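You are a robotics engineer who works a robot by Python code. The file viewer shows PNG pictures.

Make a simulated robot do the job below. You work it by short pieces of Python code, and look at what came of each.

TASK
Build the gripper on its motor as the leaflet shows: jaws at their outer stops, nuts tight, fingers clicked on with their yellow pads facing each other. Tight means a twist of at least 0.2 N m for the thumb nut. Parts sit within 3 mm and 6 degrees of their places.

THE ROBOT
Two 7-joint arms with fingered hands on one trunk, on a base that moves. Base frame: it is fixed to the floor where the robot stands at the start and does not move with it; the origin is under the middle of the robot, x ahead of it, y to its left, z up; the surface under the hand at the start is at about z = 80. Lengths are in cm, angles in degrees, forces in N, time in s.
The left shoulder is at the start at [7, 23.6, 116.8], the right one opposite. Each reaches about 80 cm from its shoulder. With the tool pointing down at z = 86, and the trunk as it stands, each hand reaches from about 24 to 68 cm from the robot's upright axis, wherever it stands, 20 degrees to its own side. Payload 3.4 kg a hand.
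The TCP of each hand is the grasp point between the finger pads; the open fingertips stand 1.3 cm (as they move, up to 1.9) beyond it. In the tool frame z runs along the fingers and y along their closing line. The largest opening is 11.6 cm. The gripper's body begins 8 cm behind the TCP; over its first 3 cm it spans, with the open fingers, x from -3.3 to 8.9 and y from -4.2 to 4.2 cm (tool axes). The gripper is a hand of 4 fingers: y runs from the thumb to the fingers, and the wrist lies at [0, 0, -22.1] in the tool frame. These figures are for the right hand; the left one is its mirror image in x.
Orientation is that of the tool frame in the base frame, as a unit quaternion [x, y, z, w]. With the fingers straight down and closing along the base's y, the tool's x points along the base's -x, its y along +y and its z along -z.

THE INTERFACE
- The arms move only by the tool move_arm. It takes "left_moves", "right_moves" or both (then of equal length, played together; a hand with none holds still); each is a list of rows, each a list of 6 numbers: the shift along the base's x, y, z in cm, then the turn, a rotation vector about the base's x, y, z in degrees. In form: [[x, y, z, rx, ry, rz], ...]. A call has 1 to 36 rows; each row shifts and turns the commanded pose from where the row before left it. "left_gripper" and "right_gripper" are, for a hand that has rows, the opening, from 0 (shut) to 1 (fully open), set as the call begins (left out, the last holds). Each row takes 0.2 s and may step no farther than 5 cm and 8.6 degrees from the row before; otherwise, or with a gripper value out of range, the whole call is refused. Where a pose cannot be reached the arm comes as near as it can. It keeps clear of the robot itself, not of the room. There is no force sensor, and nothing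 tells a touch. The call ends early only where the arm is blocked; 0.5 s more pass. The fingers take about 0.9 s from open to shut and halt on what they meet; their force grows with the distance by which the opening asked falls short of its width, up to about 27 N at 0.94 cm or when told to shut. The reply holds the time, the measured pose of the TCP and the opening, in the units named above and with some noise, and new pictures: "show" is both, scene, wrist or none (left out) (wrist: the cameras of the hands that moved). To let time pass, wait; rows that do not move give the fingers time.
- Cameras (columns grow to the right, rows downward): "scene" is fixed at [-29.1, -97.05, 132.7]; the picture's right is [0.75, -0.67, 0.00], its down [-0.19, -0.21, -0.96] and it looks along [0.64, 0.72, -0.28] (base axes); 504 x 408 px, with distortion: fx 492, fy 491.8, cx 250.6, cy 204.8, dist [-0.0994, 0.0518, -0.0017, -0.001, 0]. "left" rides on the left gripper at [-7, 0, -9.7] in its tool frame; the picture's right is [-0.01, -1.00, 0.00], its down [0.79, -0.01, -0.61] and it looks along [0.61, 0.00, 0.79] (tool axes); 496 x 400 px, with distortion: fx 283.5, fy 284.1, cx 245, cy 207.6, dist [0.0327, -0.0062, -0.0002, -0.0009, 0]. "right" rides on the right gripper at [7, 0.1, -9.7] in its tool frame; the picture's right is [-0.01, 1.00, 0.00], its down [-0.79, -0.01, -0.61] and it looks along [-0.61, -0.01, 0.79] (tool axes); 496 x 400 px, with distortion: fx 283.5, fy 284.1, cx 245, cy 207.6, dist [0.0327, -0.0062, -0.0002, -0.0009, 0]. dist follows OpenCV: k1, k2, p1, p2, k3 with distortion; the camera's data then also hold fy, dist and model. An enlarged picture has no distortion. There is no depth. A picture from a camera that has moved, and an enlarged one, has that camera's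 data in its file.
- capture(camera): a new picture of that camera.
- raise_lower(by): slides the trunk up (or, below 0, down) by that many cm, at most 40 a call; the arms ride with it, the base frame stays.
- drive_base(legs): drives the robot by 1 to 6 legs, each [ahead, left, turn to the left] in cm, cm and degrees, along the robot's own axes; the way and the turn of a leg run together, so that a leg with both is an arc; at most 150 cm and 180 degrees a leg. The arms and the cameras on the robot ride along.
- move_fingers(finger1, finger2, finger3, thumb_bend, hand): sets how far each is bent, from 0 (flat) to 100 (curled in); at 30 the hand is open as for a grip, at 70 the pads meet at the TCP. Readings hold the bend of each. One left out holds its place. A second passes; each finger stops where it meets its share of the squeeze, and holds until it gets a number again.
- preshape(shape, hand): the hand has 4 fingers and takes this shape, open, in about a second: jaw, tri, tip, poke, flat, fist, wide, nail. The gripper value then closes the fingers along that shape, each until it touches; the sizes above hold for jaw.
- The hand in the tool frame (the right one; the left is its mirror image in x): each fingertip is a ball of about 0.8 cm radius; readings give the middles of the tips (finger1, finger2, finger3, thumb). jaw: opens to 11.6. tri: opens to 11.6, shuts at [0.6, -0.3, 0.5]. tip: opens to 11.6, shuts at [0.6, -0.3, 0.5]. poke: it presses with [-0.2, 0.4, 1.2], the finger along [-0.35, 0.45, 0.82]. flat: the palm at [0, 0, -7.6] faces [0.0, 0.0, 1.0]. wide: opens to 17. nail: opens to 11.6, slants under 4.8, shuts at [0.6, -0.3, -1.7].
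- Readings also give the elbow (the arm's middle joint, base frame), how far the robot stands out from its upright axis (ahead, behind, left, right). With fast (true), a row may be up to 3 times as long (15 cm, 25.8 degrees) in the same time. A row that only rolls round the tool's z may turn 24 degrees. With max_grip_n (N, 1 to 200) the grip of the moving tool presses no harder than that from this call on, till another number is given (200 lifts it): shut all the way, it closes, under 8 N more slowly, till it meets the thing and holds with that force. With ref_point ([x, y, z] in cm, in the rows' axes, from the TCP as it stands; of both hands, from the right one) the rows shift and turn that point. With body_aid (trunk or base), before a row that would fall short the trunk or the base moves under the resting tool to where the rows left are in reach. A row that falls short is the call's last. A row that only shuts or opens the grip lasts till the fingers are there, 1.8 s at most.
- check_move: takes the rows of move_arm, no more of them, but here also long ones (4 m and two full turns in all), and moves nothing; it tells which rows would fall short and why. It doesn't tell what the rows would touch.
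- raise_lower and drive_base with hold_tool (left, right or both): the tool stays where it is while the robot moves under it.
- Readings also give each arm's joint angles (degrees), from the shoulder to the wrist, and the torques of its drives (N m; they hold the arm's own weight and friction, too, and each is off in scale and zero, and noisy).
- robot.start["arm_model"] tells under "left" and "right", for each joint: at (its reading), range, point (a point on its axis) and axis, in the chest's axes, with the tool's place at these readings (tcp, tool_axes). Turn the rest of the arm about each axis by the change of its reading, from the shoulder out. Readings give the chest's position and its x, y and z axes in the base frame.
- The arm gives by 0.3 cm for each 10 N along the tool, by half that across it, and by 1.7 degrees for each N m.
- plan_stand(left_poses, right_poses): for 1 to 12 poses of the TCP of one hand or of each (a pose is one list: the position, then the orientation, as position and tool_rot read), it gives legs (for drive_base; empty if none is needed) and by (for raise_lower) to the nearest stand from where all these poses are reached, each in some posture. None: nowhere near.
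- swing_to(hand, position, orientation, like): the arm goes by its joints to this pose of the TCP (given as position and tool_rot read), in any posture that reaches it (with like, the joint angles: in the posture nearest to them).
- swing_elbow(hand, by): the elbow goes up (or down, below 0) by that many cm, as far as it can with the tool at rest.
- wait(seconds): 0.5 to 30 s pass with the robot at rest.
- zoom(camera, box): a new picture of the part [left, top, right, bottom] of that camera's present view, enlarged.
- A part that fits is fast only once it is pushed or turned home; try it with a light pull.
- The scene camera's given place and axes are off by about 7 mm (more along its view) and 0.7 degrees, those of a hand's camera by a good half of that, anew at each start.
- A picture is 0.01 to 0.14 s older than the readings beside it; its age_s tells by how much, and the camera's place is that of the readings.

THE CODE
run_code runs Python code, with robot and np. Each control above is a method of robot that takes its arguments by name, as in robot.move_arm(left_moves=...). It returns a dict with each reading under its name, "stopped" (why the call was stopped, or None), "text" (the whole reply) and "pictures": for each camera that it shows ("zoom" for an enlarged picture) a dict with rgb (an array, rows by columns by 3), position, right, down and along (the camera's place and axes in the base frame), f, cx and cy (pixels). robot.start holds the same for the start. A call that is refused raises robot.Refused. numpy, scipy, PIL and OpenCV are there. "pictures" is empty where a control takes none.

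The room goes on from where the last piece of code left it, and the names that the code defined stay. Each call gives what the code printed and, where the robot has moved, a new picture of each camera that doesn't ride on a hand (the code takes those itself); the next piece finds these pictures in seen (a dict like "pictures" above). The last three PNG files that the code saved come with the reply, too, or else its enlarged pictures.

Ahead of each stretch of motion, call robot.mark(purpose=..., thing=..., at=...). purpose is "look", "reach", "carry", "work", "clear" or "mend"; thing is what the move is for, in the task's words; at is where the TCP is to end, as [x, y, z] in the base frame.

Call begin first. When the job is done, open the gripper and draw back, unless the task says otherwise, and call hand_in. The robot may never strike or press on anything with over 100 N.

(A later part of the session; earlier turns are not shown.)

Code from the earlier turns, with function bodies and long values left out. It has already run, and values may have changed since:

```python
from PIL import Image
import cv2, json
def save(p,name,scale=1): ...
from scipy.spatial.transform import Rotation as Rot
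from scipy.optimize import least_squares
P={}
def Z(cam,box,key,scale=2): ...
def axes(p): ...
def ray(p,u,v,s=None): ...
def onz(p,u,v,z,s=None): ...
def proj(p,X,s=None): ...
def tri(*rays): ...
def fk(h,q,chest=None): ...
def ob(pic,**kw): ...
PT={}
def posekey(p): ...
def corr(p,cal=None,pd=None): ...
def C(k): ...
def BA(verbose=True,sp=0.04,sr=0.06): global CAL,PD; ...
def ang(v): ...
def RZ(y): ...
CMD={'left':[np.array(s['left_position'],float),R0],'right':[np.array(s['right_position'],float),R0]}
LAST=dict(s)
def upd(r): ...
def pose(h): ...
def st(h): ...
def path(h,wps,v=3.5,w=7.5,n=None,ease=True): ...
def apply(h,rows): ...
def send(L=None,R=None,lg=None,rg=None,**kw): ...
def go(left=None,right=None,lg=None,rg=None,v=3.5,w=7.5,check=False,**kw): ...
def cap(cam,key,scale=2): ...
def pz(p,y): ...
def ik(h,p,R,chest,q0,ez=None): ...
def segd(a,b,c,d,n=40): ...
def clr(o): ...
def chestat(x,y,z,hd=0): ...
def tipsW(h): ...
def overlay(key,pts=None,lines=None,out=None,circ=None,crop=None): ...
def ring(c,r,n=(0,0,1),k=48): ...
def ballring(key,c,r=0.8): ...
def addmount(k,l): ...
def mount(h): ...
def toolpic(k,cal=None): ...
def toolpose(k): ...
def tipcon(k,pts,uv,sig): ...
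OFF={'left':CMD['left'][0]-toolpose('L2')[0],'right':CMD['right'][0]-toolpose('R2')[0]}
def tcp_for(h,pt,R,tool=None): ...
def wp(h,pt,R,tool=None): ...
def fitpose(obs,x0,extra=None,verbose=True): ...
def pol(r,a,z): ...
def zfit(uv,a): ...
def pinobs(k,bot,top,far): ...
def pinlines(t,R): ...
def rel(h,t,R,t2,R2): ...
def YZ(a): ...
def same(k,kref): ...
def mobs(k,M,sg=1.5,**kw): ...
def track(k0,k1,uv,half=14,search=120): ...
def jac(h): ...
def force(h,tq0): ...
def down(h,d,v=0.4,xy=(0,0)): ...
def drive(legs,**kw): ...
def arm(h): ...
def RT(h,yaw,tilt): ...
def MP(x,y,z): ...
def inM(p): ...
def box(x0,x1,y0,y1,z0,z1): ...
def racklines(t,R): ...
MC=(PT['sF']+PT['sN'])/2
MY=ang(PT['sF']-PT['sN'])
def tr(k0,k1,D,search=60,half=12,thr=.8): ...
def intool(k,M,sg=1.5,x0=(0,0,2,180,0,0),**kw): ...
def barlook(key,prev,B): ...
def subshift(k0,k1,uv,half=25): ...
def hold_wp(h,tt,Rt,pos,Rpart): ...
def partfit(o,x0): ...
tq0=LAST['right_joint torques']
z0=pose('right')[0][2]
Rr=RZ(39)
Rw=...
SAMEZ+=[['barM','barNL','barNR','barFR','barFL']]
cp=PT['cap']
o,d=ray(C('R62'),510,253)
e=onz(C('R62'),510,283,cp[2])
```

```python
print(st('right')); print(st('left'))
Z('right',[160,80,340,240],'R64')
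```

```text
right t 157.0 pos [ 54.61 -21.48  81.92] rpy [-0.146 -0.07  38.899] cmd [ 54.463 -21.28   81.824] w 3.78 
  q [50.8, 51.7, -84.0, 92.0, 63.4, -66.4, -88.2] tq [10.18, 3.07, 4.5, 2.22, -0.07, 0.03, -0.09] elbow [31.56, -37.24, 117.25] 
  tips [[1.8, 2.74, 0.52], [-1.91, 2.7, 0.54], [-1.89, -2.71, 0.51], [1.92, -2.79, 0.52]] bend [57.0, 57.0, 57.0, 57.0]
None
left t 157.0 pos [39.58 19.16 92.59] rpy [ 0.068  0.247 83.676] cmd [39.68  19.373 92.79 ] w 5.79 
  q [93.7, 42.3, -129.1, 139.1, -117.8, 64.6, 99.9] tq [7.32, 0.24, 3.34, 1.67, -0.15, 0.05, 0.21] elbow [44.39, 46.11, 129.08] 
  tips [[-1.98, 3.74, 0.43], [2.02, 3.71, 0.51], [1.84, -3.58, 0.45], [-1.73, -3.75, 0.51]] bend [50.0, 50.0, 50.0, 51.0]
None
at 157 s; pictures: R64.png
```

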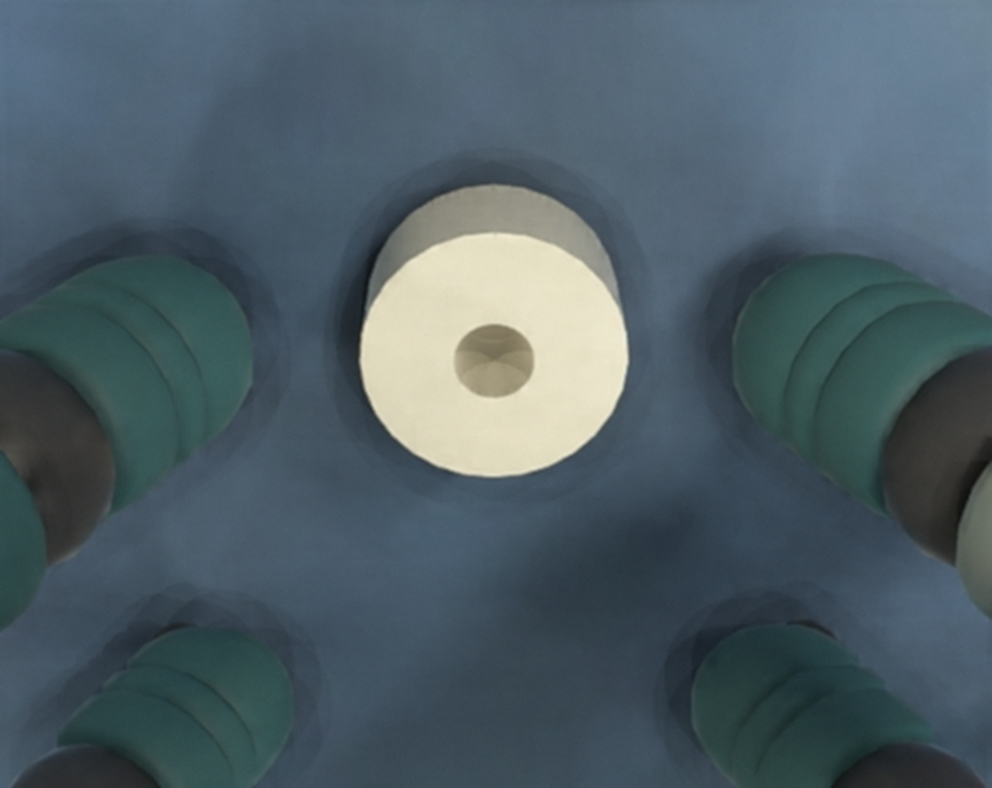

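```python
robot.mark(purpose='reach',thing='white cap',at=[54.6,-21.5,81.9])
send(R=[[0,0,0,0,0,0]],rg=0,max_grip_n=14)
st('right')
Z('right',[160,80,340,240],'R65')
```

```text
NOTE ["right joints allow a turn about the tool's z of: [320.0, -80.0]"]
right t 158.5 pos [ 54.6  -21.48  81.91] rpy [-0.146 -0.07  38.899] cmd [ 54.463 -21.28   81.824] w 1.24 
  q [50.7, 51.7, -83.9, 92.0, 63.4, -66.4, -88.2] tq [10.26, 3.23, 4.14, 2.84, -0.05, -0.01, -0.13] elbow [31.56, -37.24, 117.25] 
  tips [[1.85, 2.03, 0.54], [-1.91, 1.01, 0.52], [-1.87, -1.0, 0.49], [1.9, -1.49, 0.48]] bend [62.0, 69.0, 68.0, 65.0]
at 158 s; pictures: scene, R65.png
```

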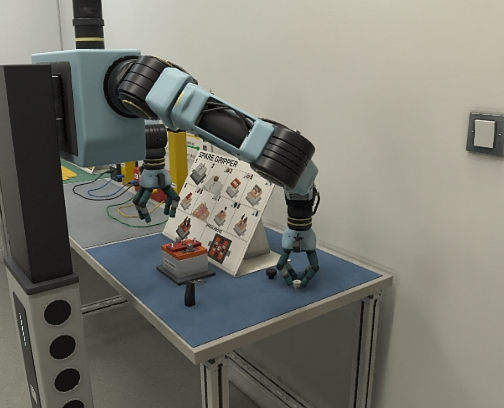

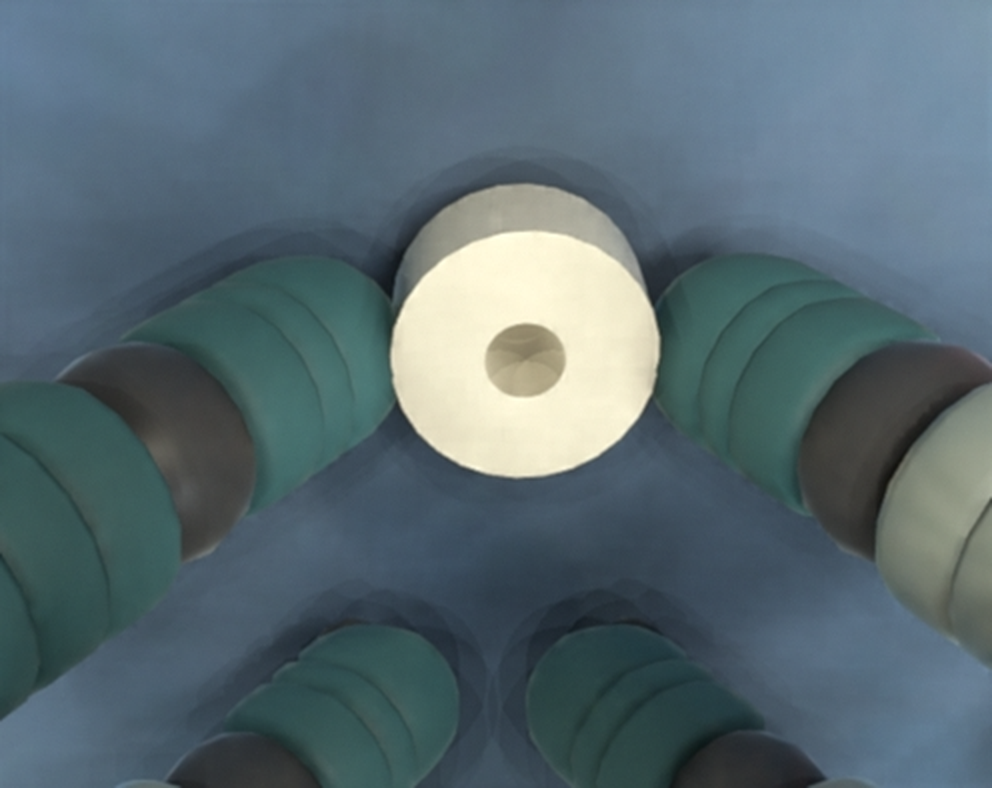

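```python
addmount('R65',LAST)
q=toolpic('R65')
def onplane(q,uv,z):
    p=q; s=p['scale']
    d=p['along']+p['right']*((uv[0]+0.5)/s-0.5-p['cx'])/p['f']+p['down']*((uv[1]+0.5)/s-0.5-p['cy'])/p['f']
    return p['position']+d*(z-p['position'][2])/d[2]
for z in (0.2,0.28,0.36): print(z,onplane(q,(526,361),z), np.linalg.norm(onplane(q,(392,355),z)-onplane(q,(660,355),z)))
capT=onplane(q,(526,361),0.28)
R=RZ(39)
w=[(CMD['right'][0]+[0,0,3.0],R),wp('right',(45.5,-15,91.5),R,capT),wp('right',(39.3,-2.5,92.5),R,capT),wp('right',(MC[0],MC[1],92.0),R,capT),wp('right',(MC[0],MC[1],90.7),R,capT)]
go(right=w,check=True)
```

```text
0.2 [1.963 0.204 0.2  ] 2.079559917483773
0.28 [1.923 0.207 0.28 ] 2.096223084232246
0.36 [1.883 0.21  0.36 ] 2.1128862509807185
13 rows: every row is in reach
right fingertips at the last pose, as now bent (base frame): [[36.9, 5.6, 90.6], [40.5, 7.2, 90.6], [41.7, 5.6, 90.6], [39.1, 2.9, 90.6]]
at 158 s; pictures: scene
```

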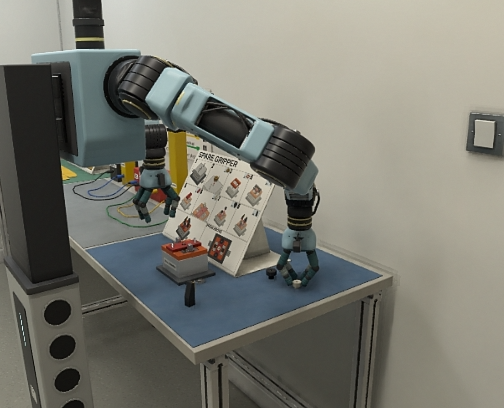

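```python
robot.mark(purpose='carry',thing='white cap',at=[39.7,5.1,89.2])
go(right=w,v=3.0)
st('right')
Z('right',[130,40,380,240],'R66'); addmount('R66',LAST)
Z('left',[150,265,300,384],'L66'); same('L66','L62')
overlay('L66',pts=[MP(0,0,88.29),MP(3.3,0,89.04),MP(-3.3,0,89.04)],lines=[ring(MP(0,0,87.89),0.65)])
```

```text
NOTE ["right joints allow a turn about the tool's z of: [240.0, -150.0]"]
right t 162.0 pos [39.73  5.33 91.24] rpy [-0.216  0.076 38.899] cmd [39.593  5.407 91.001] w 1.1 
  q [50.7, 21.1, -89.5, 119.0, 50.9, -95.6, -37.0] tq [8.43, -0.91, 3.38, 4.27, -0.04, 0.04, -0.15] elbow [37.94, -25.09, 112.36] 
  tips [[1.91, 1.64, 0.39], [-1.9, 0.47, 0.31], [-1.84, -0.52, 0.38], [1.82, -1.28, 0.39]] bend [64.0, 72.0, 71.0, 65.0]
at 162 s; pictures: scene, R66.png, L66.png, L66_o.png
```

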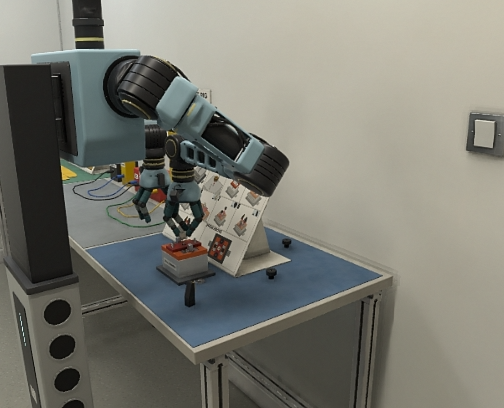

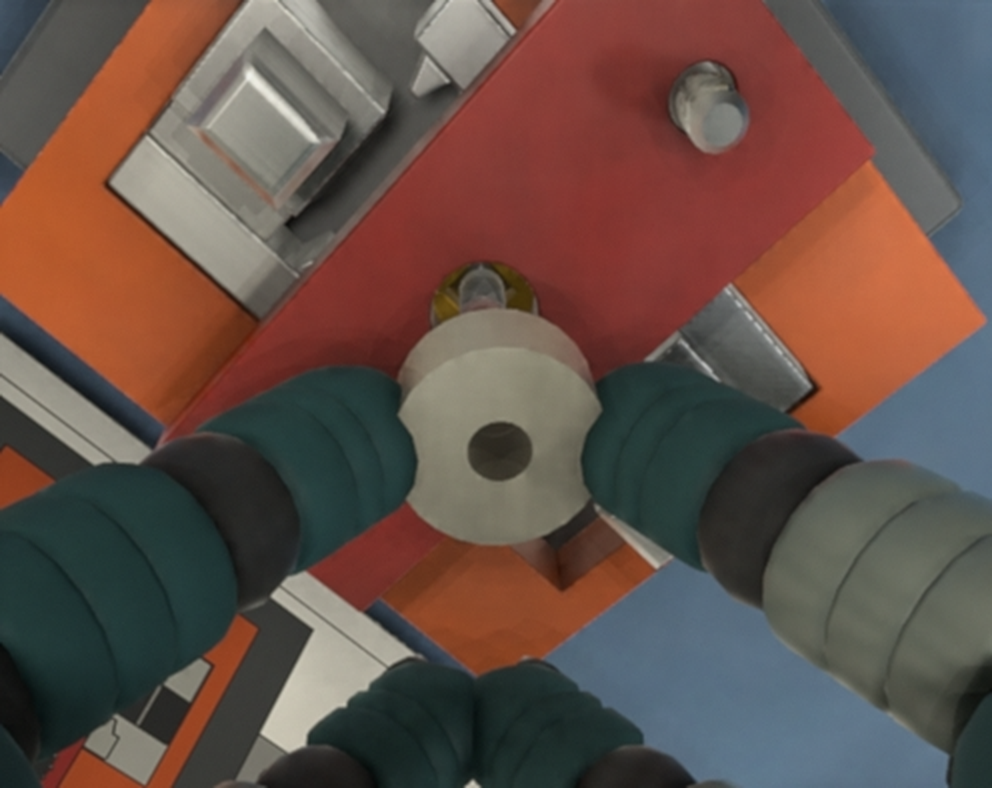

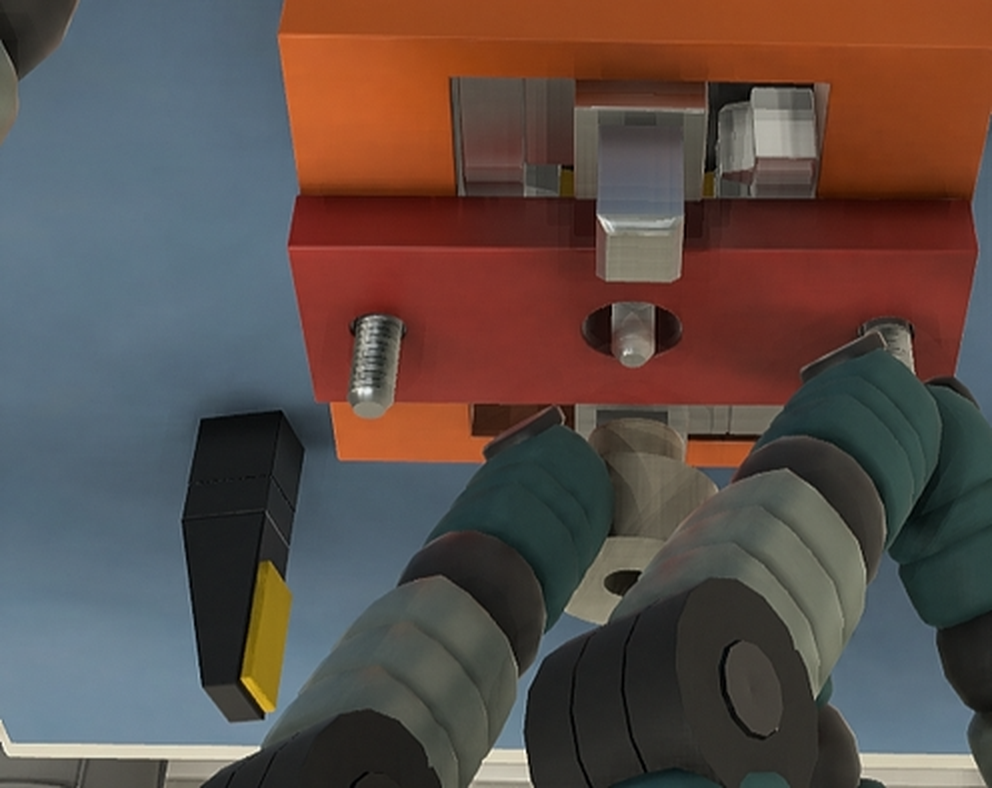

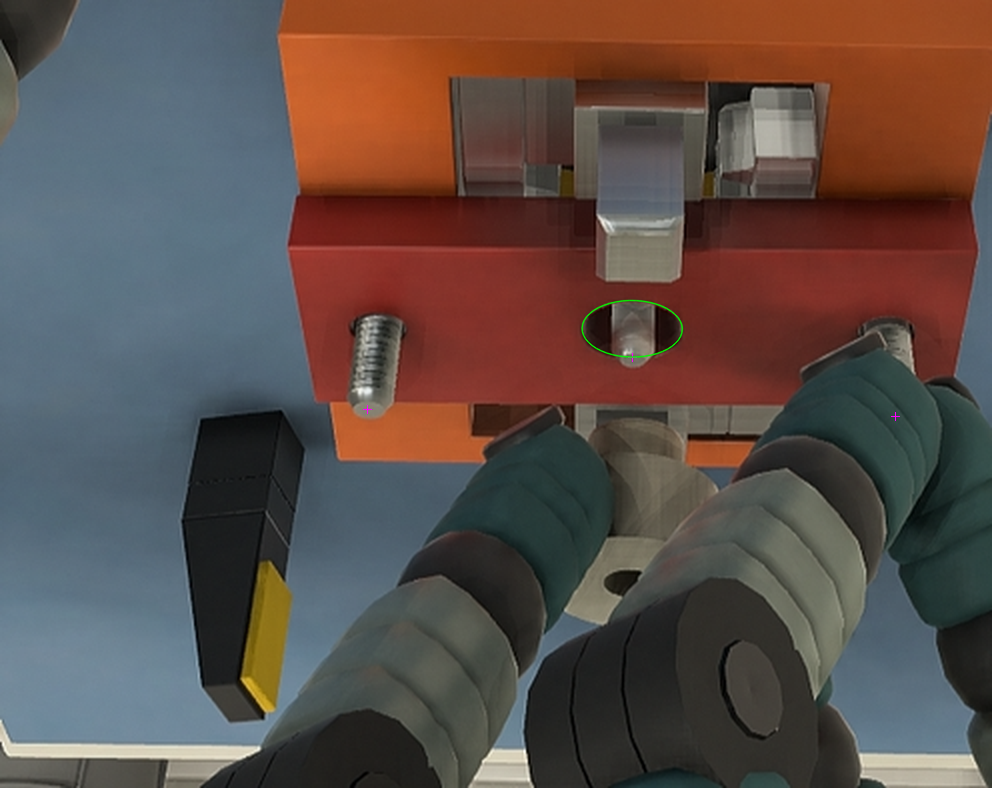

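```python
print(list(PT.keys()))
overlay('R66',pts=[MP(0,0,88.29),MP(3.3,0,89.04),MP(-3.3,0,89.04),MP(-4.28,-1.8,87.89),MP(4.28,1.8,87.89)],lines=[ring(MP(0,0,87.89),0.65),np.array([MP(a*4.28,b*1.8,87.89) for a,b in [(1,1),(1,-1),(-1,-1),(-1,1),(1,1)]])])
Z('left',[225,310,270,365],'L67'); same('L67','L62')
Z('right',[215,90,295,190],'R67')
```

```text
['sF', 'sN', 'sh', 'mNR', 'mNL', 'mFR', 'mFL', 'pin', 'hN', 'hF', 'fNR', 'fNL', 'fFL', 'fFR', 'wNR', 'wNL', 'wFL', 'wFR', 'cap', 'nut1', 'foot', 'bM', 'bN', 'nut2', 'pin2', 'r1a', 'r1b', 'r1post', 'r1c', 'r1d', 'r1e', 'r1f', 'r1g', 'r2post', 'r2b', 'r2a', 'r2e', 'r2f', 'r2i', 'f2a', 'f2b', 'f2c', 'f2d', 'gFL', 'gNL', 'vFL', 'gFR', 'gNR', 'vNL', 'vFR', 'vNR', 'uNR', 'kNR', 'kFR', 'uFR', 'uFL', 'bF', 'bc1', 'bc2', 'bc3', 'bc4', 'p1', 'p2', 'xNR', 'xFR', 'yNR', 'yFR', 'yNL', 'yFL', 'barM', 'barNL', 'barNR', 'barFR']
at 162 s; pictures: R66_o.png, L67.png, R67.png
```

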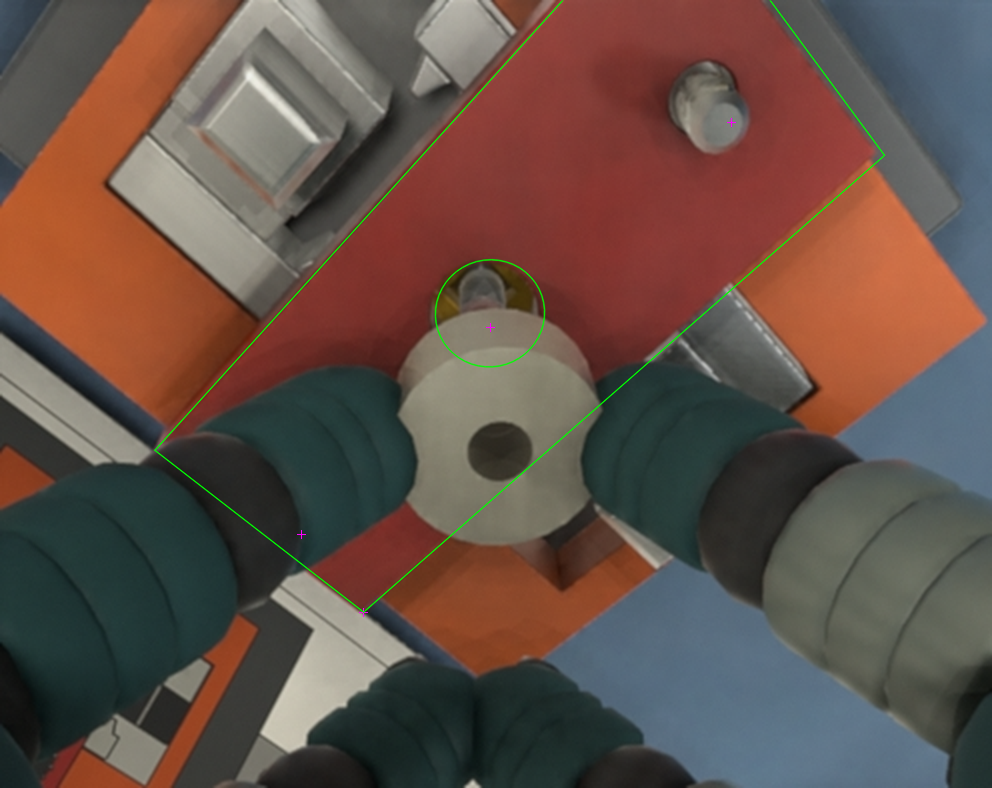

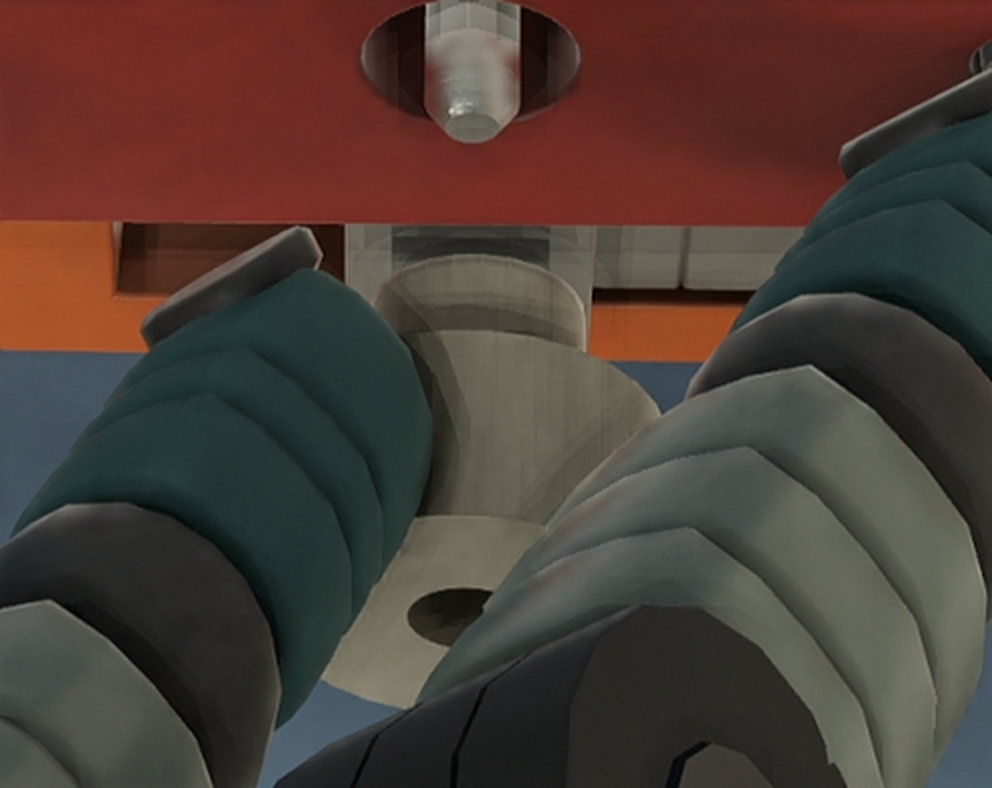

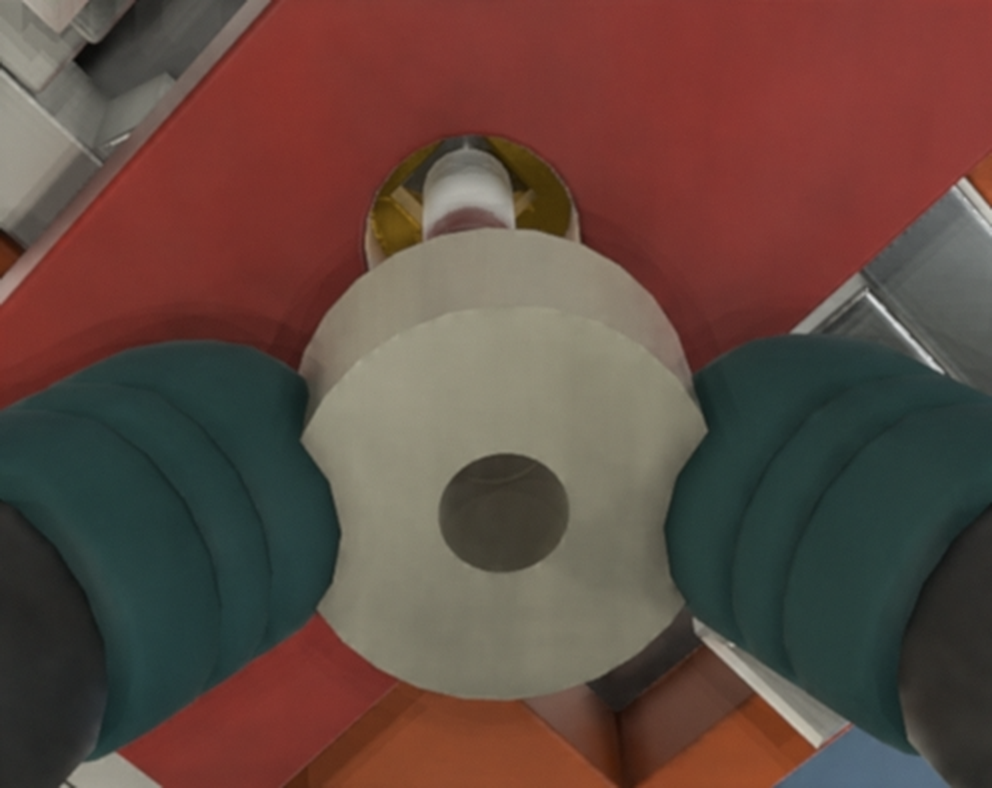

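```python
def reg(k,obs,sp=0.12,sr=0.12,verbose=True):
    """re-register picture k on landmarks [(world pt, uv)]; returns a fixed picture dict"""
    p0=C(k); R=axes(p0)
    def mk(x):
        q=dict(p0); q['position']=p0['position']+x[:3]; q['right'],q['down'],q['along']=(Rot.from_rotvec(np.radians(x[3:])).as_matrix()@R).T; return q
    def f(x):
        q=mk(x); return np.concatenate([(proj(q,np.array(w_,float))[0]-np.array(uv))/1.5 for w_,uv in obs]+[x[:3]/sp,x[3:]/sr])
    S=least_squares(f,np.zeros(6),loss='soft_l1',f_scale=2)
    if verbose: print('reg',S.x,'res',(S.fun[:-6]*1.5).round(1))
    return mk(S.x)
def like(k,q):
    p=dict(P[k])
    for a in ('position','right','down','along'): p[a]=q[a]
    return p
def axfit(circ,x0,pts=(),verbose=True,prior=None):
    """circ: (pic, radius, z along axis, [uv...]); pts: (pic,z,uv). x=[pos, tiltx, tilty]"""
    def f(x):
        R=Rot.from_rotvec(np.radians([x[3],x[4],0])); r=[]
        for p,rad,z,uvs in circ:
            c=proj(p,ring(x[:3]+R.apply([0,0,z]),rad,R.apply([0,0,1]),k=240))
            for uv in uvs:
                d=c-np.array(uv); i=np.argmin((d**2).sum(1)); t=c[(i+1)%239]-c[(i-1)%239]; t/=np.linalg.norm(t); r.append((d[i][0]*t[1]-d[i][1]*t[0])/2.)
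        for p,z,uv in pts: r+=list((proj(p,x[:3]+R.apply([0,0,z]))[0]-np.array(uv))/2.)
        if prior is not None: r+=list(prior(x))
        return np.array(r)
    S=least_squares(f,np.array(x0,float),loss='soft_l1',f_scale=2,diff_step=None,x_scale=[.1,.1,.1,2,2])
    if verbose: print('res',(S.fun*2).round(1),'sd',np.sqrt(np.diag(np.linalg.pinv(S.jac.T@S.jac))))
    return S.x[:3],Rot.from_rotvec(np.radians([S.x[3],S.x[4],0]))
def ov(p,name,pts=None,lines=None):
    s_=p['scale']; im=np.array(Image.fromarray(p['rgb']).resize((int(p['rgb'].shape[1]*s_),int(p['rgb'].shape[0]*s_)),Image.LANCZOS))
    if pts is not None:
        for u,v in proj(p,pts): cv2.drawMarker(im,(int(round(u)),int(round(v))),(255,0,255),cv2.MARKER_CROSS,9,1)
    for l in (lines or []): cv2.polylines(im,[np.round(proj(p,l)*16).astype(np.int32)],False,(0,255,0),1,cv2.LINE_AA,4)
    Image.fromarray(im).save(name+'.png')
print({k:inM(PT[k]) for k in ['sN','sF','sh','barM','barNL','barNR','barFR','p1','p2']})
qR=reg('R66',[(PT['sN'],(722,125)),(PT['barNL'],(873,152)),(PT['barM'],(484,314)),(MP(4.28,1.8,87.89),(361,610))])
qR7=like('R67',qR)
qL=reg('L66',[(PT['sN'],(369,409)),(PT['barM'],(632,328)),(PT['sh'],(633,357)),(PT['barNL'],(289,246))]); qL7=like('L67',qL)
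t,Rc=axfit([(qR7,1.05,0,[(510,307),(400,341),(620,338),(340,390),(680,395),(500,700),(380,670),(620,668)]),(qR7,1.05,-1.0,[(500,229),(400,255),(600,257),(330,318),(670,325)]),
 (qL7,1.05,0,[(420,517),(480,517),(540,524),(330,683),(410,707)]),(qL7,1.05,-1,[(470,330),(560,343),(630,380)]),(qL7,0.59,-1.7,[(480,254),(400,273),(560,277),(378,298),(583,310)])],[38.1,4.1,90.9,0,0],pts=[(qR7,0,(504,512))])
print(inM(t),Rc.as_rotvec(degrees=True),'stem bottom',inM(t+Rc.apply([0,0,-1.7])))
def caprings(t,Rc): n=Rc.apply([0,0,1]); return [ring(t,1.05,n),ring(t,.3,n),ring(t-n,1.05,n),ring(t-1.7*n,.59,n),ring(PT['barM'],.65)]
ov(qR7,'a',[PT['sh']],caprings(t,Rc)); ov(qL7,'b',[PT['sh']],caprings(t,Rc))
```

```text
{'sN': array([-3.298, -0.002, 89.019]), 'sF': array([ 3.304, -0.   , 89.026]), 'sh': array([-0.002,  0.007, 88.288]), 'barM': array([-0.007,  0.027, 87.881]), 'barNL': array([-4.309,  1.748, 87.873]), 'barNR': array([-4.284, -1.834, 87.88 ]), 'barFR': array([ 4.311, -1.698, 87.884]), 'p1': array([ 0.033,  3.138, 88.92 ]), 'p2': array([ 0.011, -3.164, 88.916])}
reg [-0.076  0.014  0.119  0.014  0.005  0.012] res [-0.7 -0.2  0.4 -0.9  1.9  1.7 -1.5 -0.3]
reg [-0.011  0.052  0.011 -0.005 -0.029 -0.023] res [ 0.3 -0.4  0.5  0.3 -0.2  0.9 -0.6 -0.8]
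res [ 2.4 -3.1 -1.5 -3.8 -5.4 -0.7  1.4  1.3  2.6  1.3 -0.4 -1.  -1.1  1.6 -0.4 -0.2 -0.6 -3.7  0.1 -1.  -5.5  0.8 -0.1 -0.5 -1.3 -2.6  0.7  4.3] sd [0.005 0.004 0.004 0.269 0.325]
[ 0.02   0.181 91.24 ] [-1.178 -0.983  0.   ] stem bottom [ 0.052  0.149 89.54 ]
at 162 s; pictures: a.png, b.png
```

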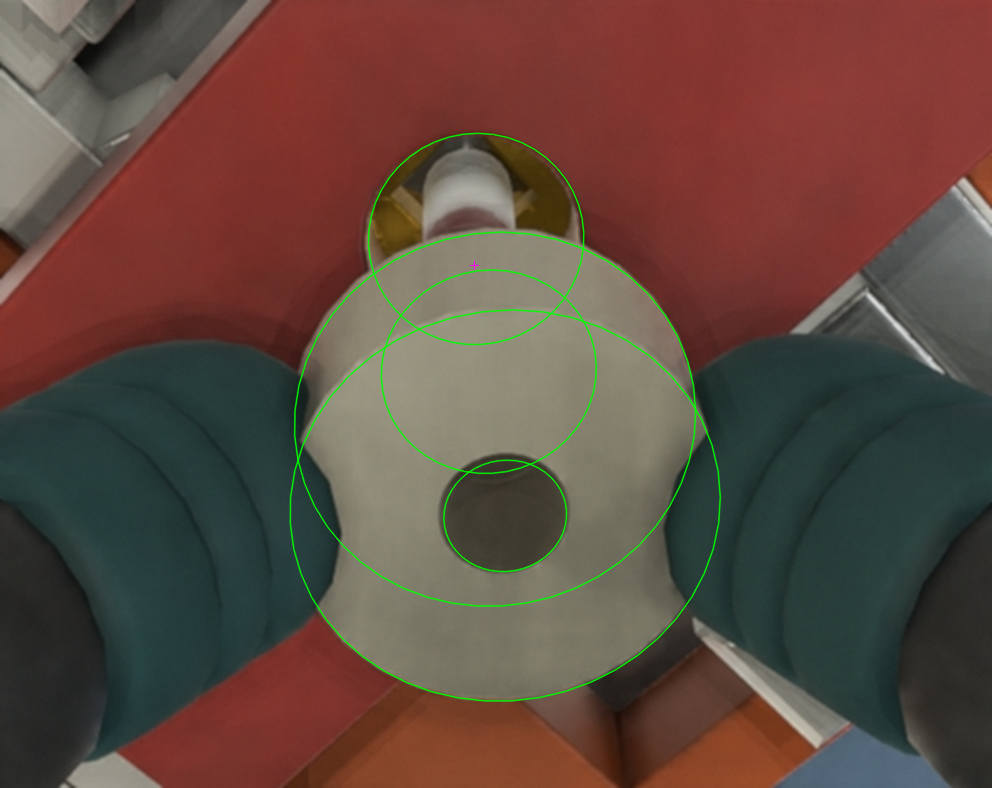

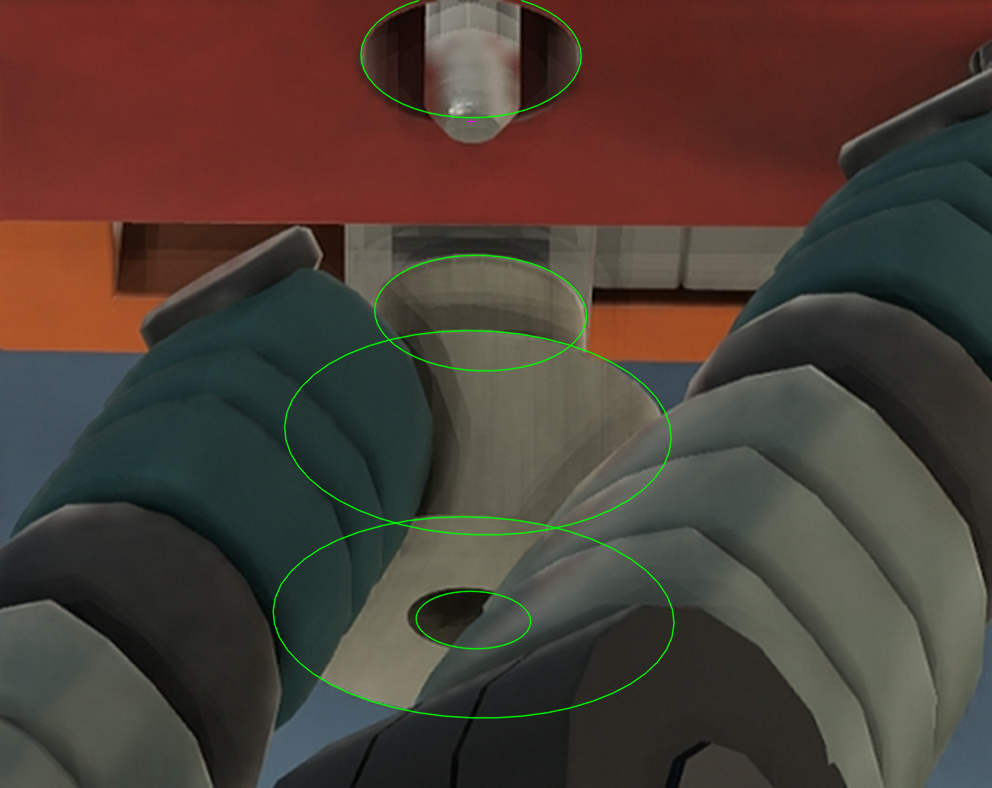

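```python
d=YZ(MY).apply([-0.05,-0.16,0]); tq0=list(LAST['right_joint torques'])
send(R=[[d[0],d[1],-0.4,0,0,0],[0,0,-0.45,0,0,0],[0,0,-0.35,0,0,0],[0,0,-0.3,0,0,0]])
st('right'); print(force('right',tq0))
Z('right',[130,40,380,240],'R68'); Z('left',[225,300,270,355],'L68')
```

```text
NOTE ["right joints allow a turn about the tool's z of: [260.0, -150.0]"]
right t 163.3 pos [39.53  5.11 89.58] rpy [-0.254 -0.032 38.899] cmd [39.527  5.253 89.501] w 1.09 
  q [49.5, 21.3, -91.2, 117.4, 48.8, -93.4, -37.6] tq [7.86, -1.51, 3.29, 4.78, 0.38, 0.42, -0.05] elbow [37.68, -25.05, 112.18] 
  tips [[1.91, 1.64, 0.39], [-1.9, 0.47, 0.31], [-1.84, -0.52, 0.38], [1.82, -1.28, 0.39]] bend [64.0, 72.0, 71.0, 65.0]
[ 1.342 -1.138 -0.171]
at 163 s; pictures: scene, R68.png, L68.png
```

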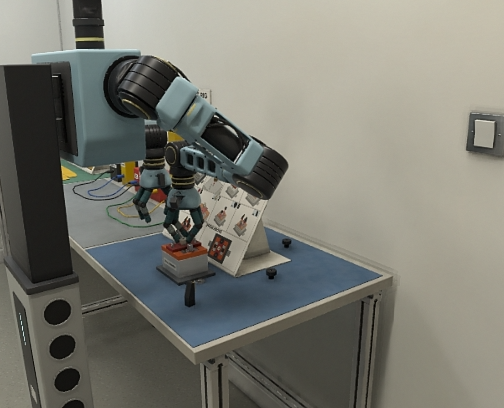

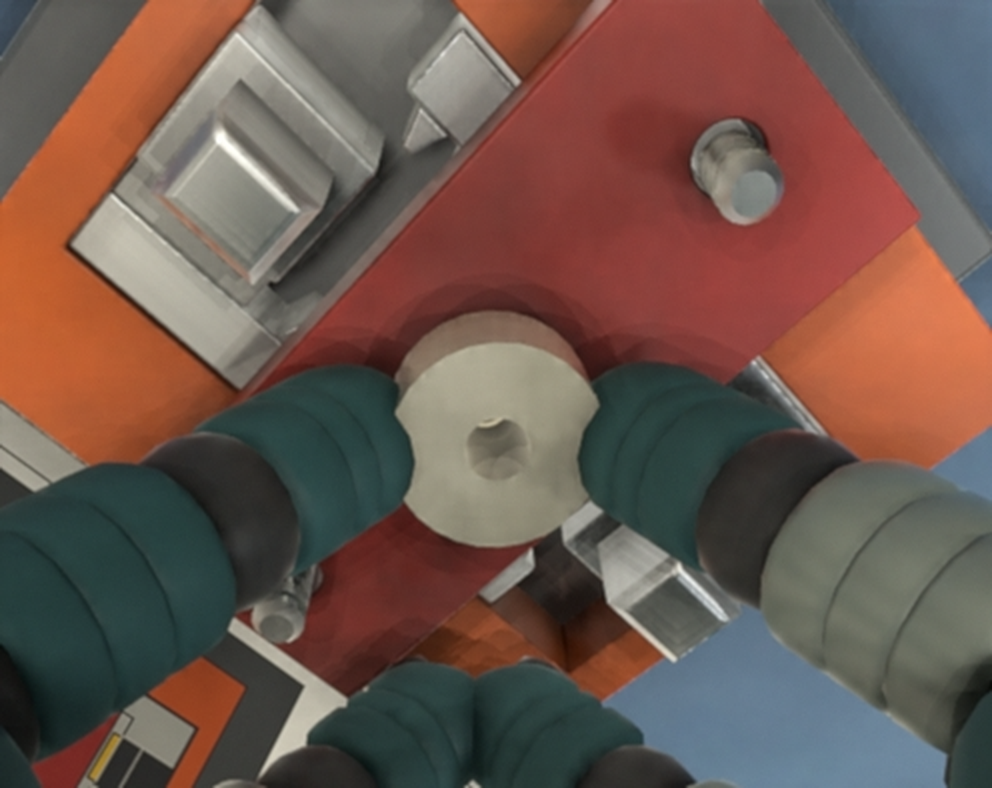

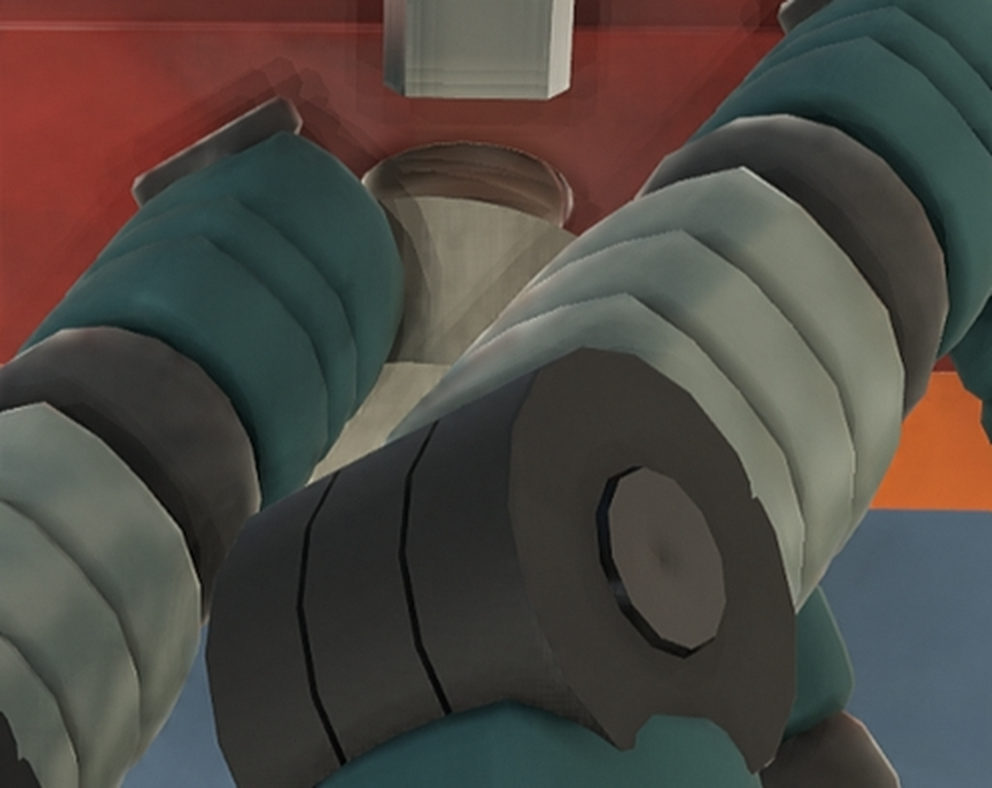

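```python
qR=reg('R68',[(PT['sN'],(755,192)),(PT['barNL'],(918,214)),(PT['sF'],(279,626))])
qL8=like('L68',qL)
t,Rc=axfit([(qR,1.05,0,[(497,343),(420,375),(575,373),(497,547),(430,525),(565,523)]),(qR,1.05,-1.0,[(497,311),(430,335),(560,332)]),
 (qL8,1.05,0,[(400,362),(445,364)]),(qL8,1.05,-1,[(440,197),(520,209),(575,233)])],[38.1,4.1,89.6,0,0],pts=[(qR,0,(497,449))])
print(inM(t),Rc.as_rotvec(degrees=True),'stem bottom',inM(t+Rc.apply([0,0,-1.7])))
ov(qL8,'b',[PT['sh']],caprings(t,Rc))
```

```text
reg [ 0.025 -0.045  0.166  0.025  0.012  0.015] res [-1.7 -0.   1.8  0.1  0.   0.1]
res [-0.1  1.7 -2.6  0.8 -0.7  0.6 -0.6 -2.2  1.7  1.4  0.3  0.5 -0.2 -2.5  1.8  0.9] sd [0.01  0.009 0.011 0.778 1.056]
[-0.144  0.01  89.516] [-0.152 -4.62   0.   ] stem bottom [-0.007  0.02  87.821]
at 163 s; pictures: b.png
```

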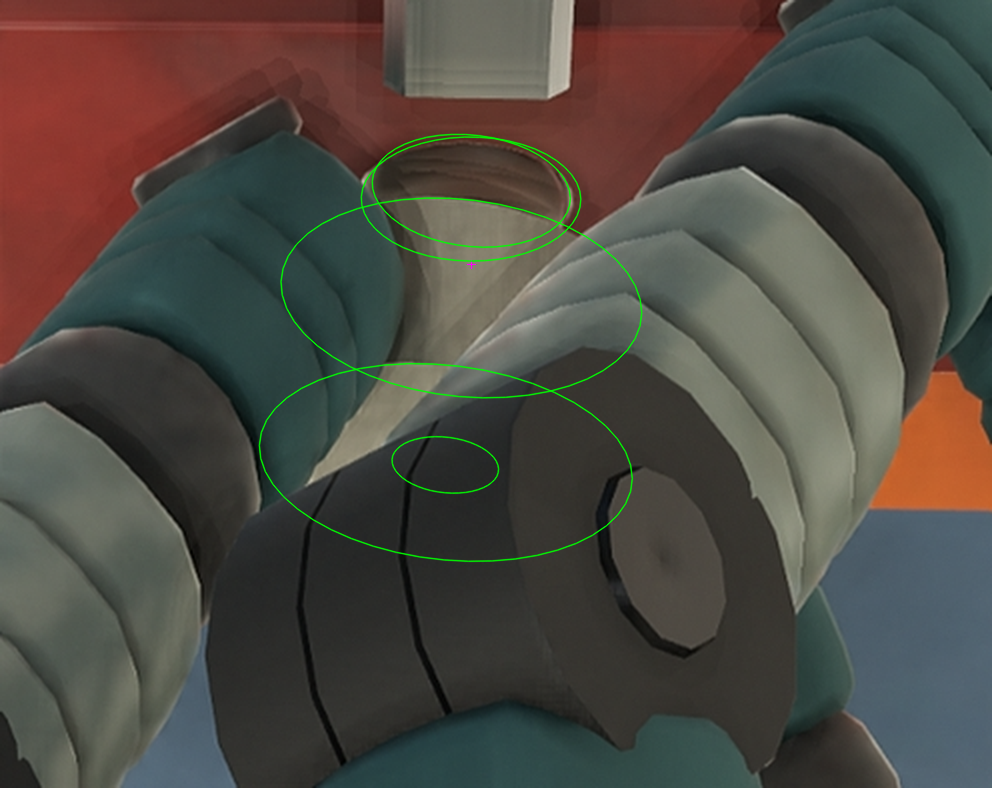

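```python
tq0=list(LAST['right_joint torques'])
send(R=[[0.13,-0.01,-0.1,0,0,0],[0,0,-0.25,0,0,0],[0,0,-0.2,0,0,0],[0,0,-0.15,0,0,0]])
st('right'); print(force('right',tq0))
Z('right',[130,40,380,240],'R69'); Z('left',[225,300,270,355],'L69')
```

```text
NOTE ["right joints allow a turn about the tool's z of: [270.0, -150.0]"]
right t 164.3 pos [39.73  5.28 89.24] rpy [ 0.038  0.108 38.899] cmd [39.657  5.243 88.801] w 1.1 
  q [49.3, 21.4, -91.2, 116.6, 48.9, -92.6, -38.3] tq [6.44, -0.05, 1.46, 1.64, -0.19, 0.1, -0.15] elbow [37.44, -25.04, 112.23] 
  tips [[1.91, 1.64, 0.39], [-1.9, 0.47, 0.31], [-1.84, -0.52, 0.38], [1.82, -1.28, 0.39]] bend [64.0, 72.0, 71.0, 65.0]
[-2.688 -0.94  12.048]
at 164 s; pictures: scene, R69.png, L69.png
```

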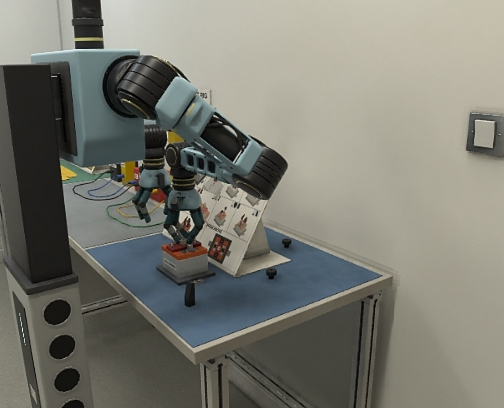

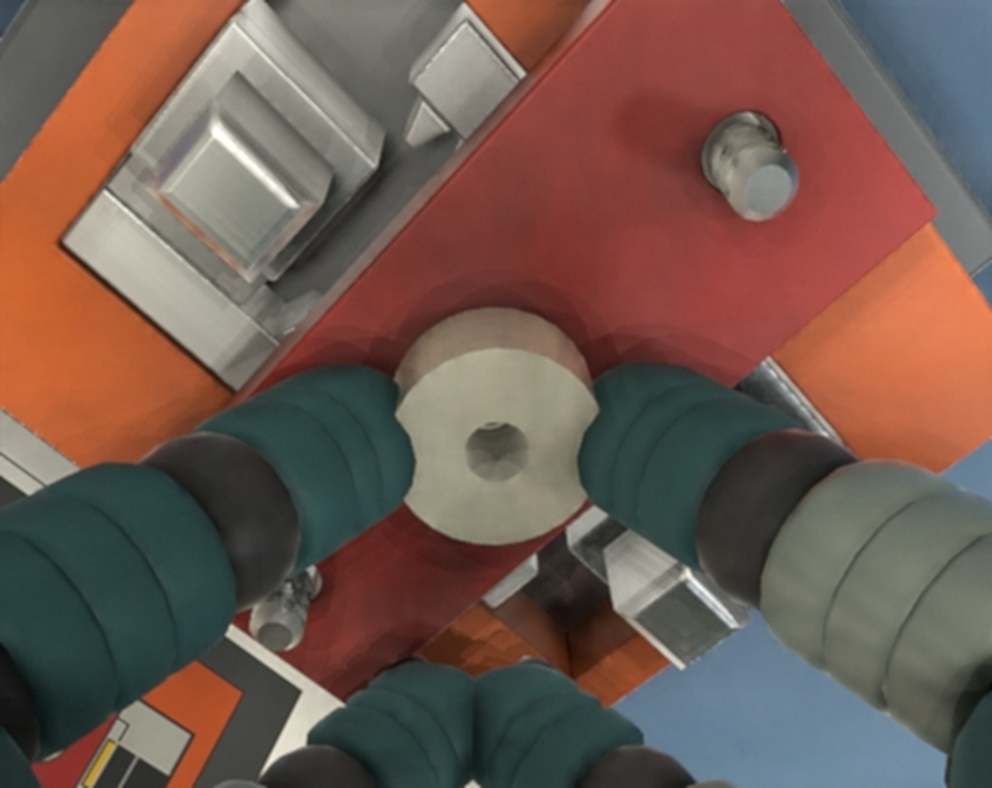

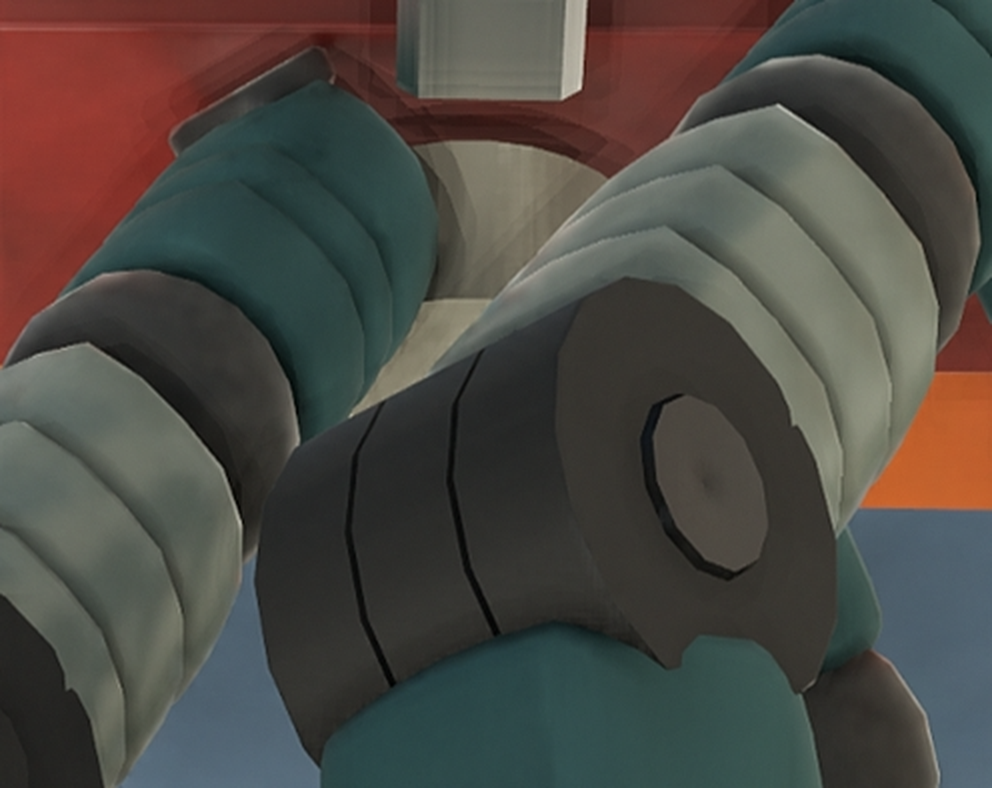

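```python
qR=reg('R69',[(PT['sN'],(770,188)),(PT['barNL'],(935,214)),(PT['sF'],(277,633))])
qL9=like('L69',qL)
t,Rc=axfit([(qR,1.05,0,[(497,348),(420,379),(575,377),(497,544),(430,522),(565,520)]),(qR,1.05,-1.0,[(497,307),(430,331),(560,328)]),
 (qL9,1.05,0,[(430,300),(485,299)]),(qL9,1.05,-1,[(420,145),(470,140),(540,149),(605,176)])],[38.1,4.1,89.2,0,0],pts=[(qR,0,(497,452))])
print(inM(t),Rc.as_rotvec(degrees=True),'stem bottom',inM(t+Rc.apply([0,0,-1.7])))
ov(qL9,'b',[PT['sh']],caprings(t,Rc)+[ring(PT['barM'],1.05)])
Z('scene',[160,225,205,262],'S69')
```

```text
reg [ 0.065 -0.18   0.077 -0.032 -0.017  0.146] res [-2.1  0.7  1.1 -1.9  0.8  1.1]
res [ 0.7  0.8 -0.9  0.8 -1.5 -0.1 -0.1 -1.4  0.3  1.3  0.2 -1.  -0.1 -0.6  0.2  0.5 -0.3] sd [0.009 0.008 0.009 0.675 1.018]
[-0.007  0.067 89.197] [-1.622  0.622  0.   ] stem bottom [-0.021  0.017 87.497]
at 164 s; pictures: b.png, S69.png
```

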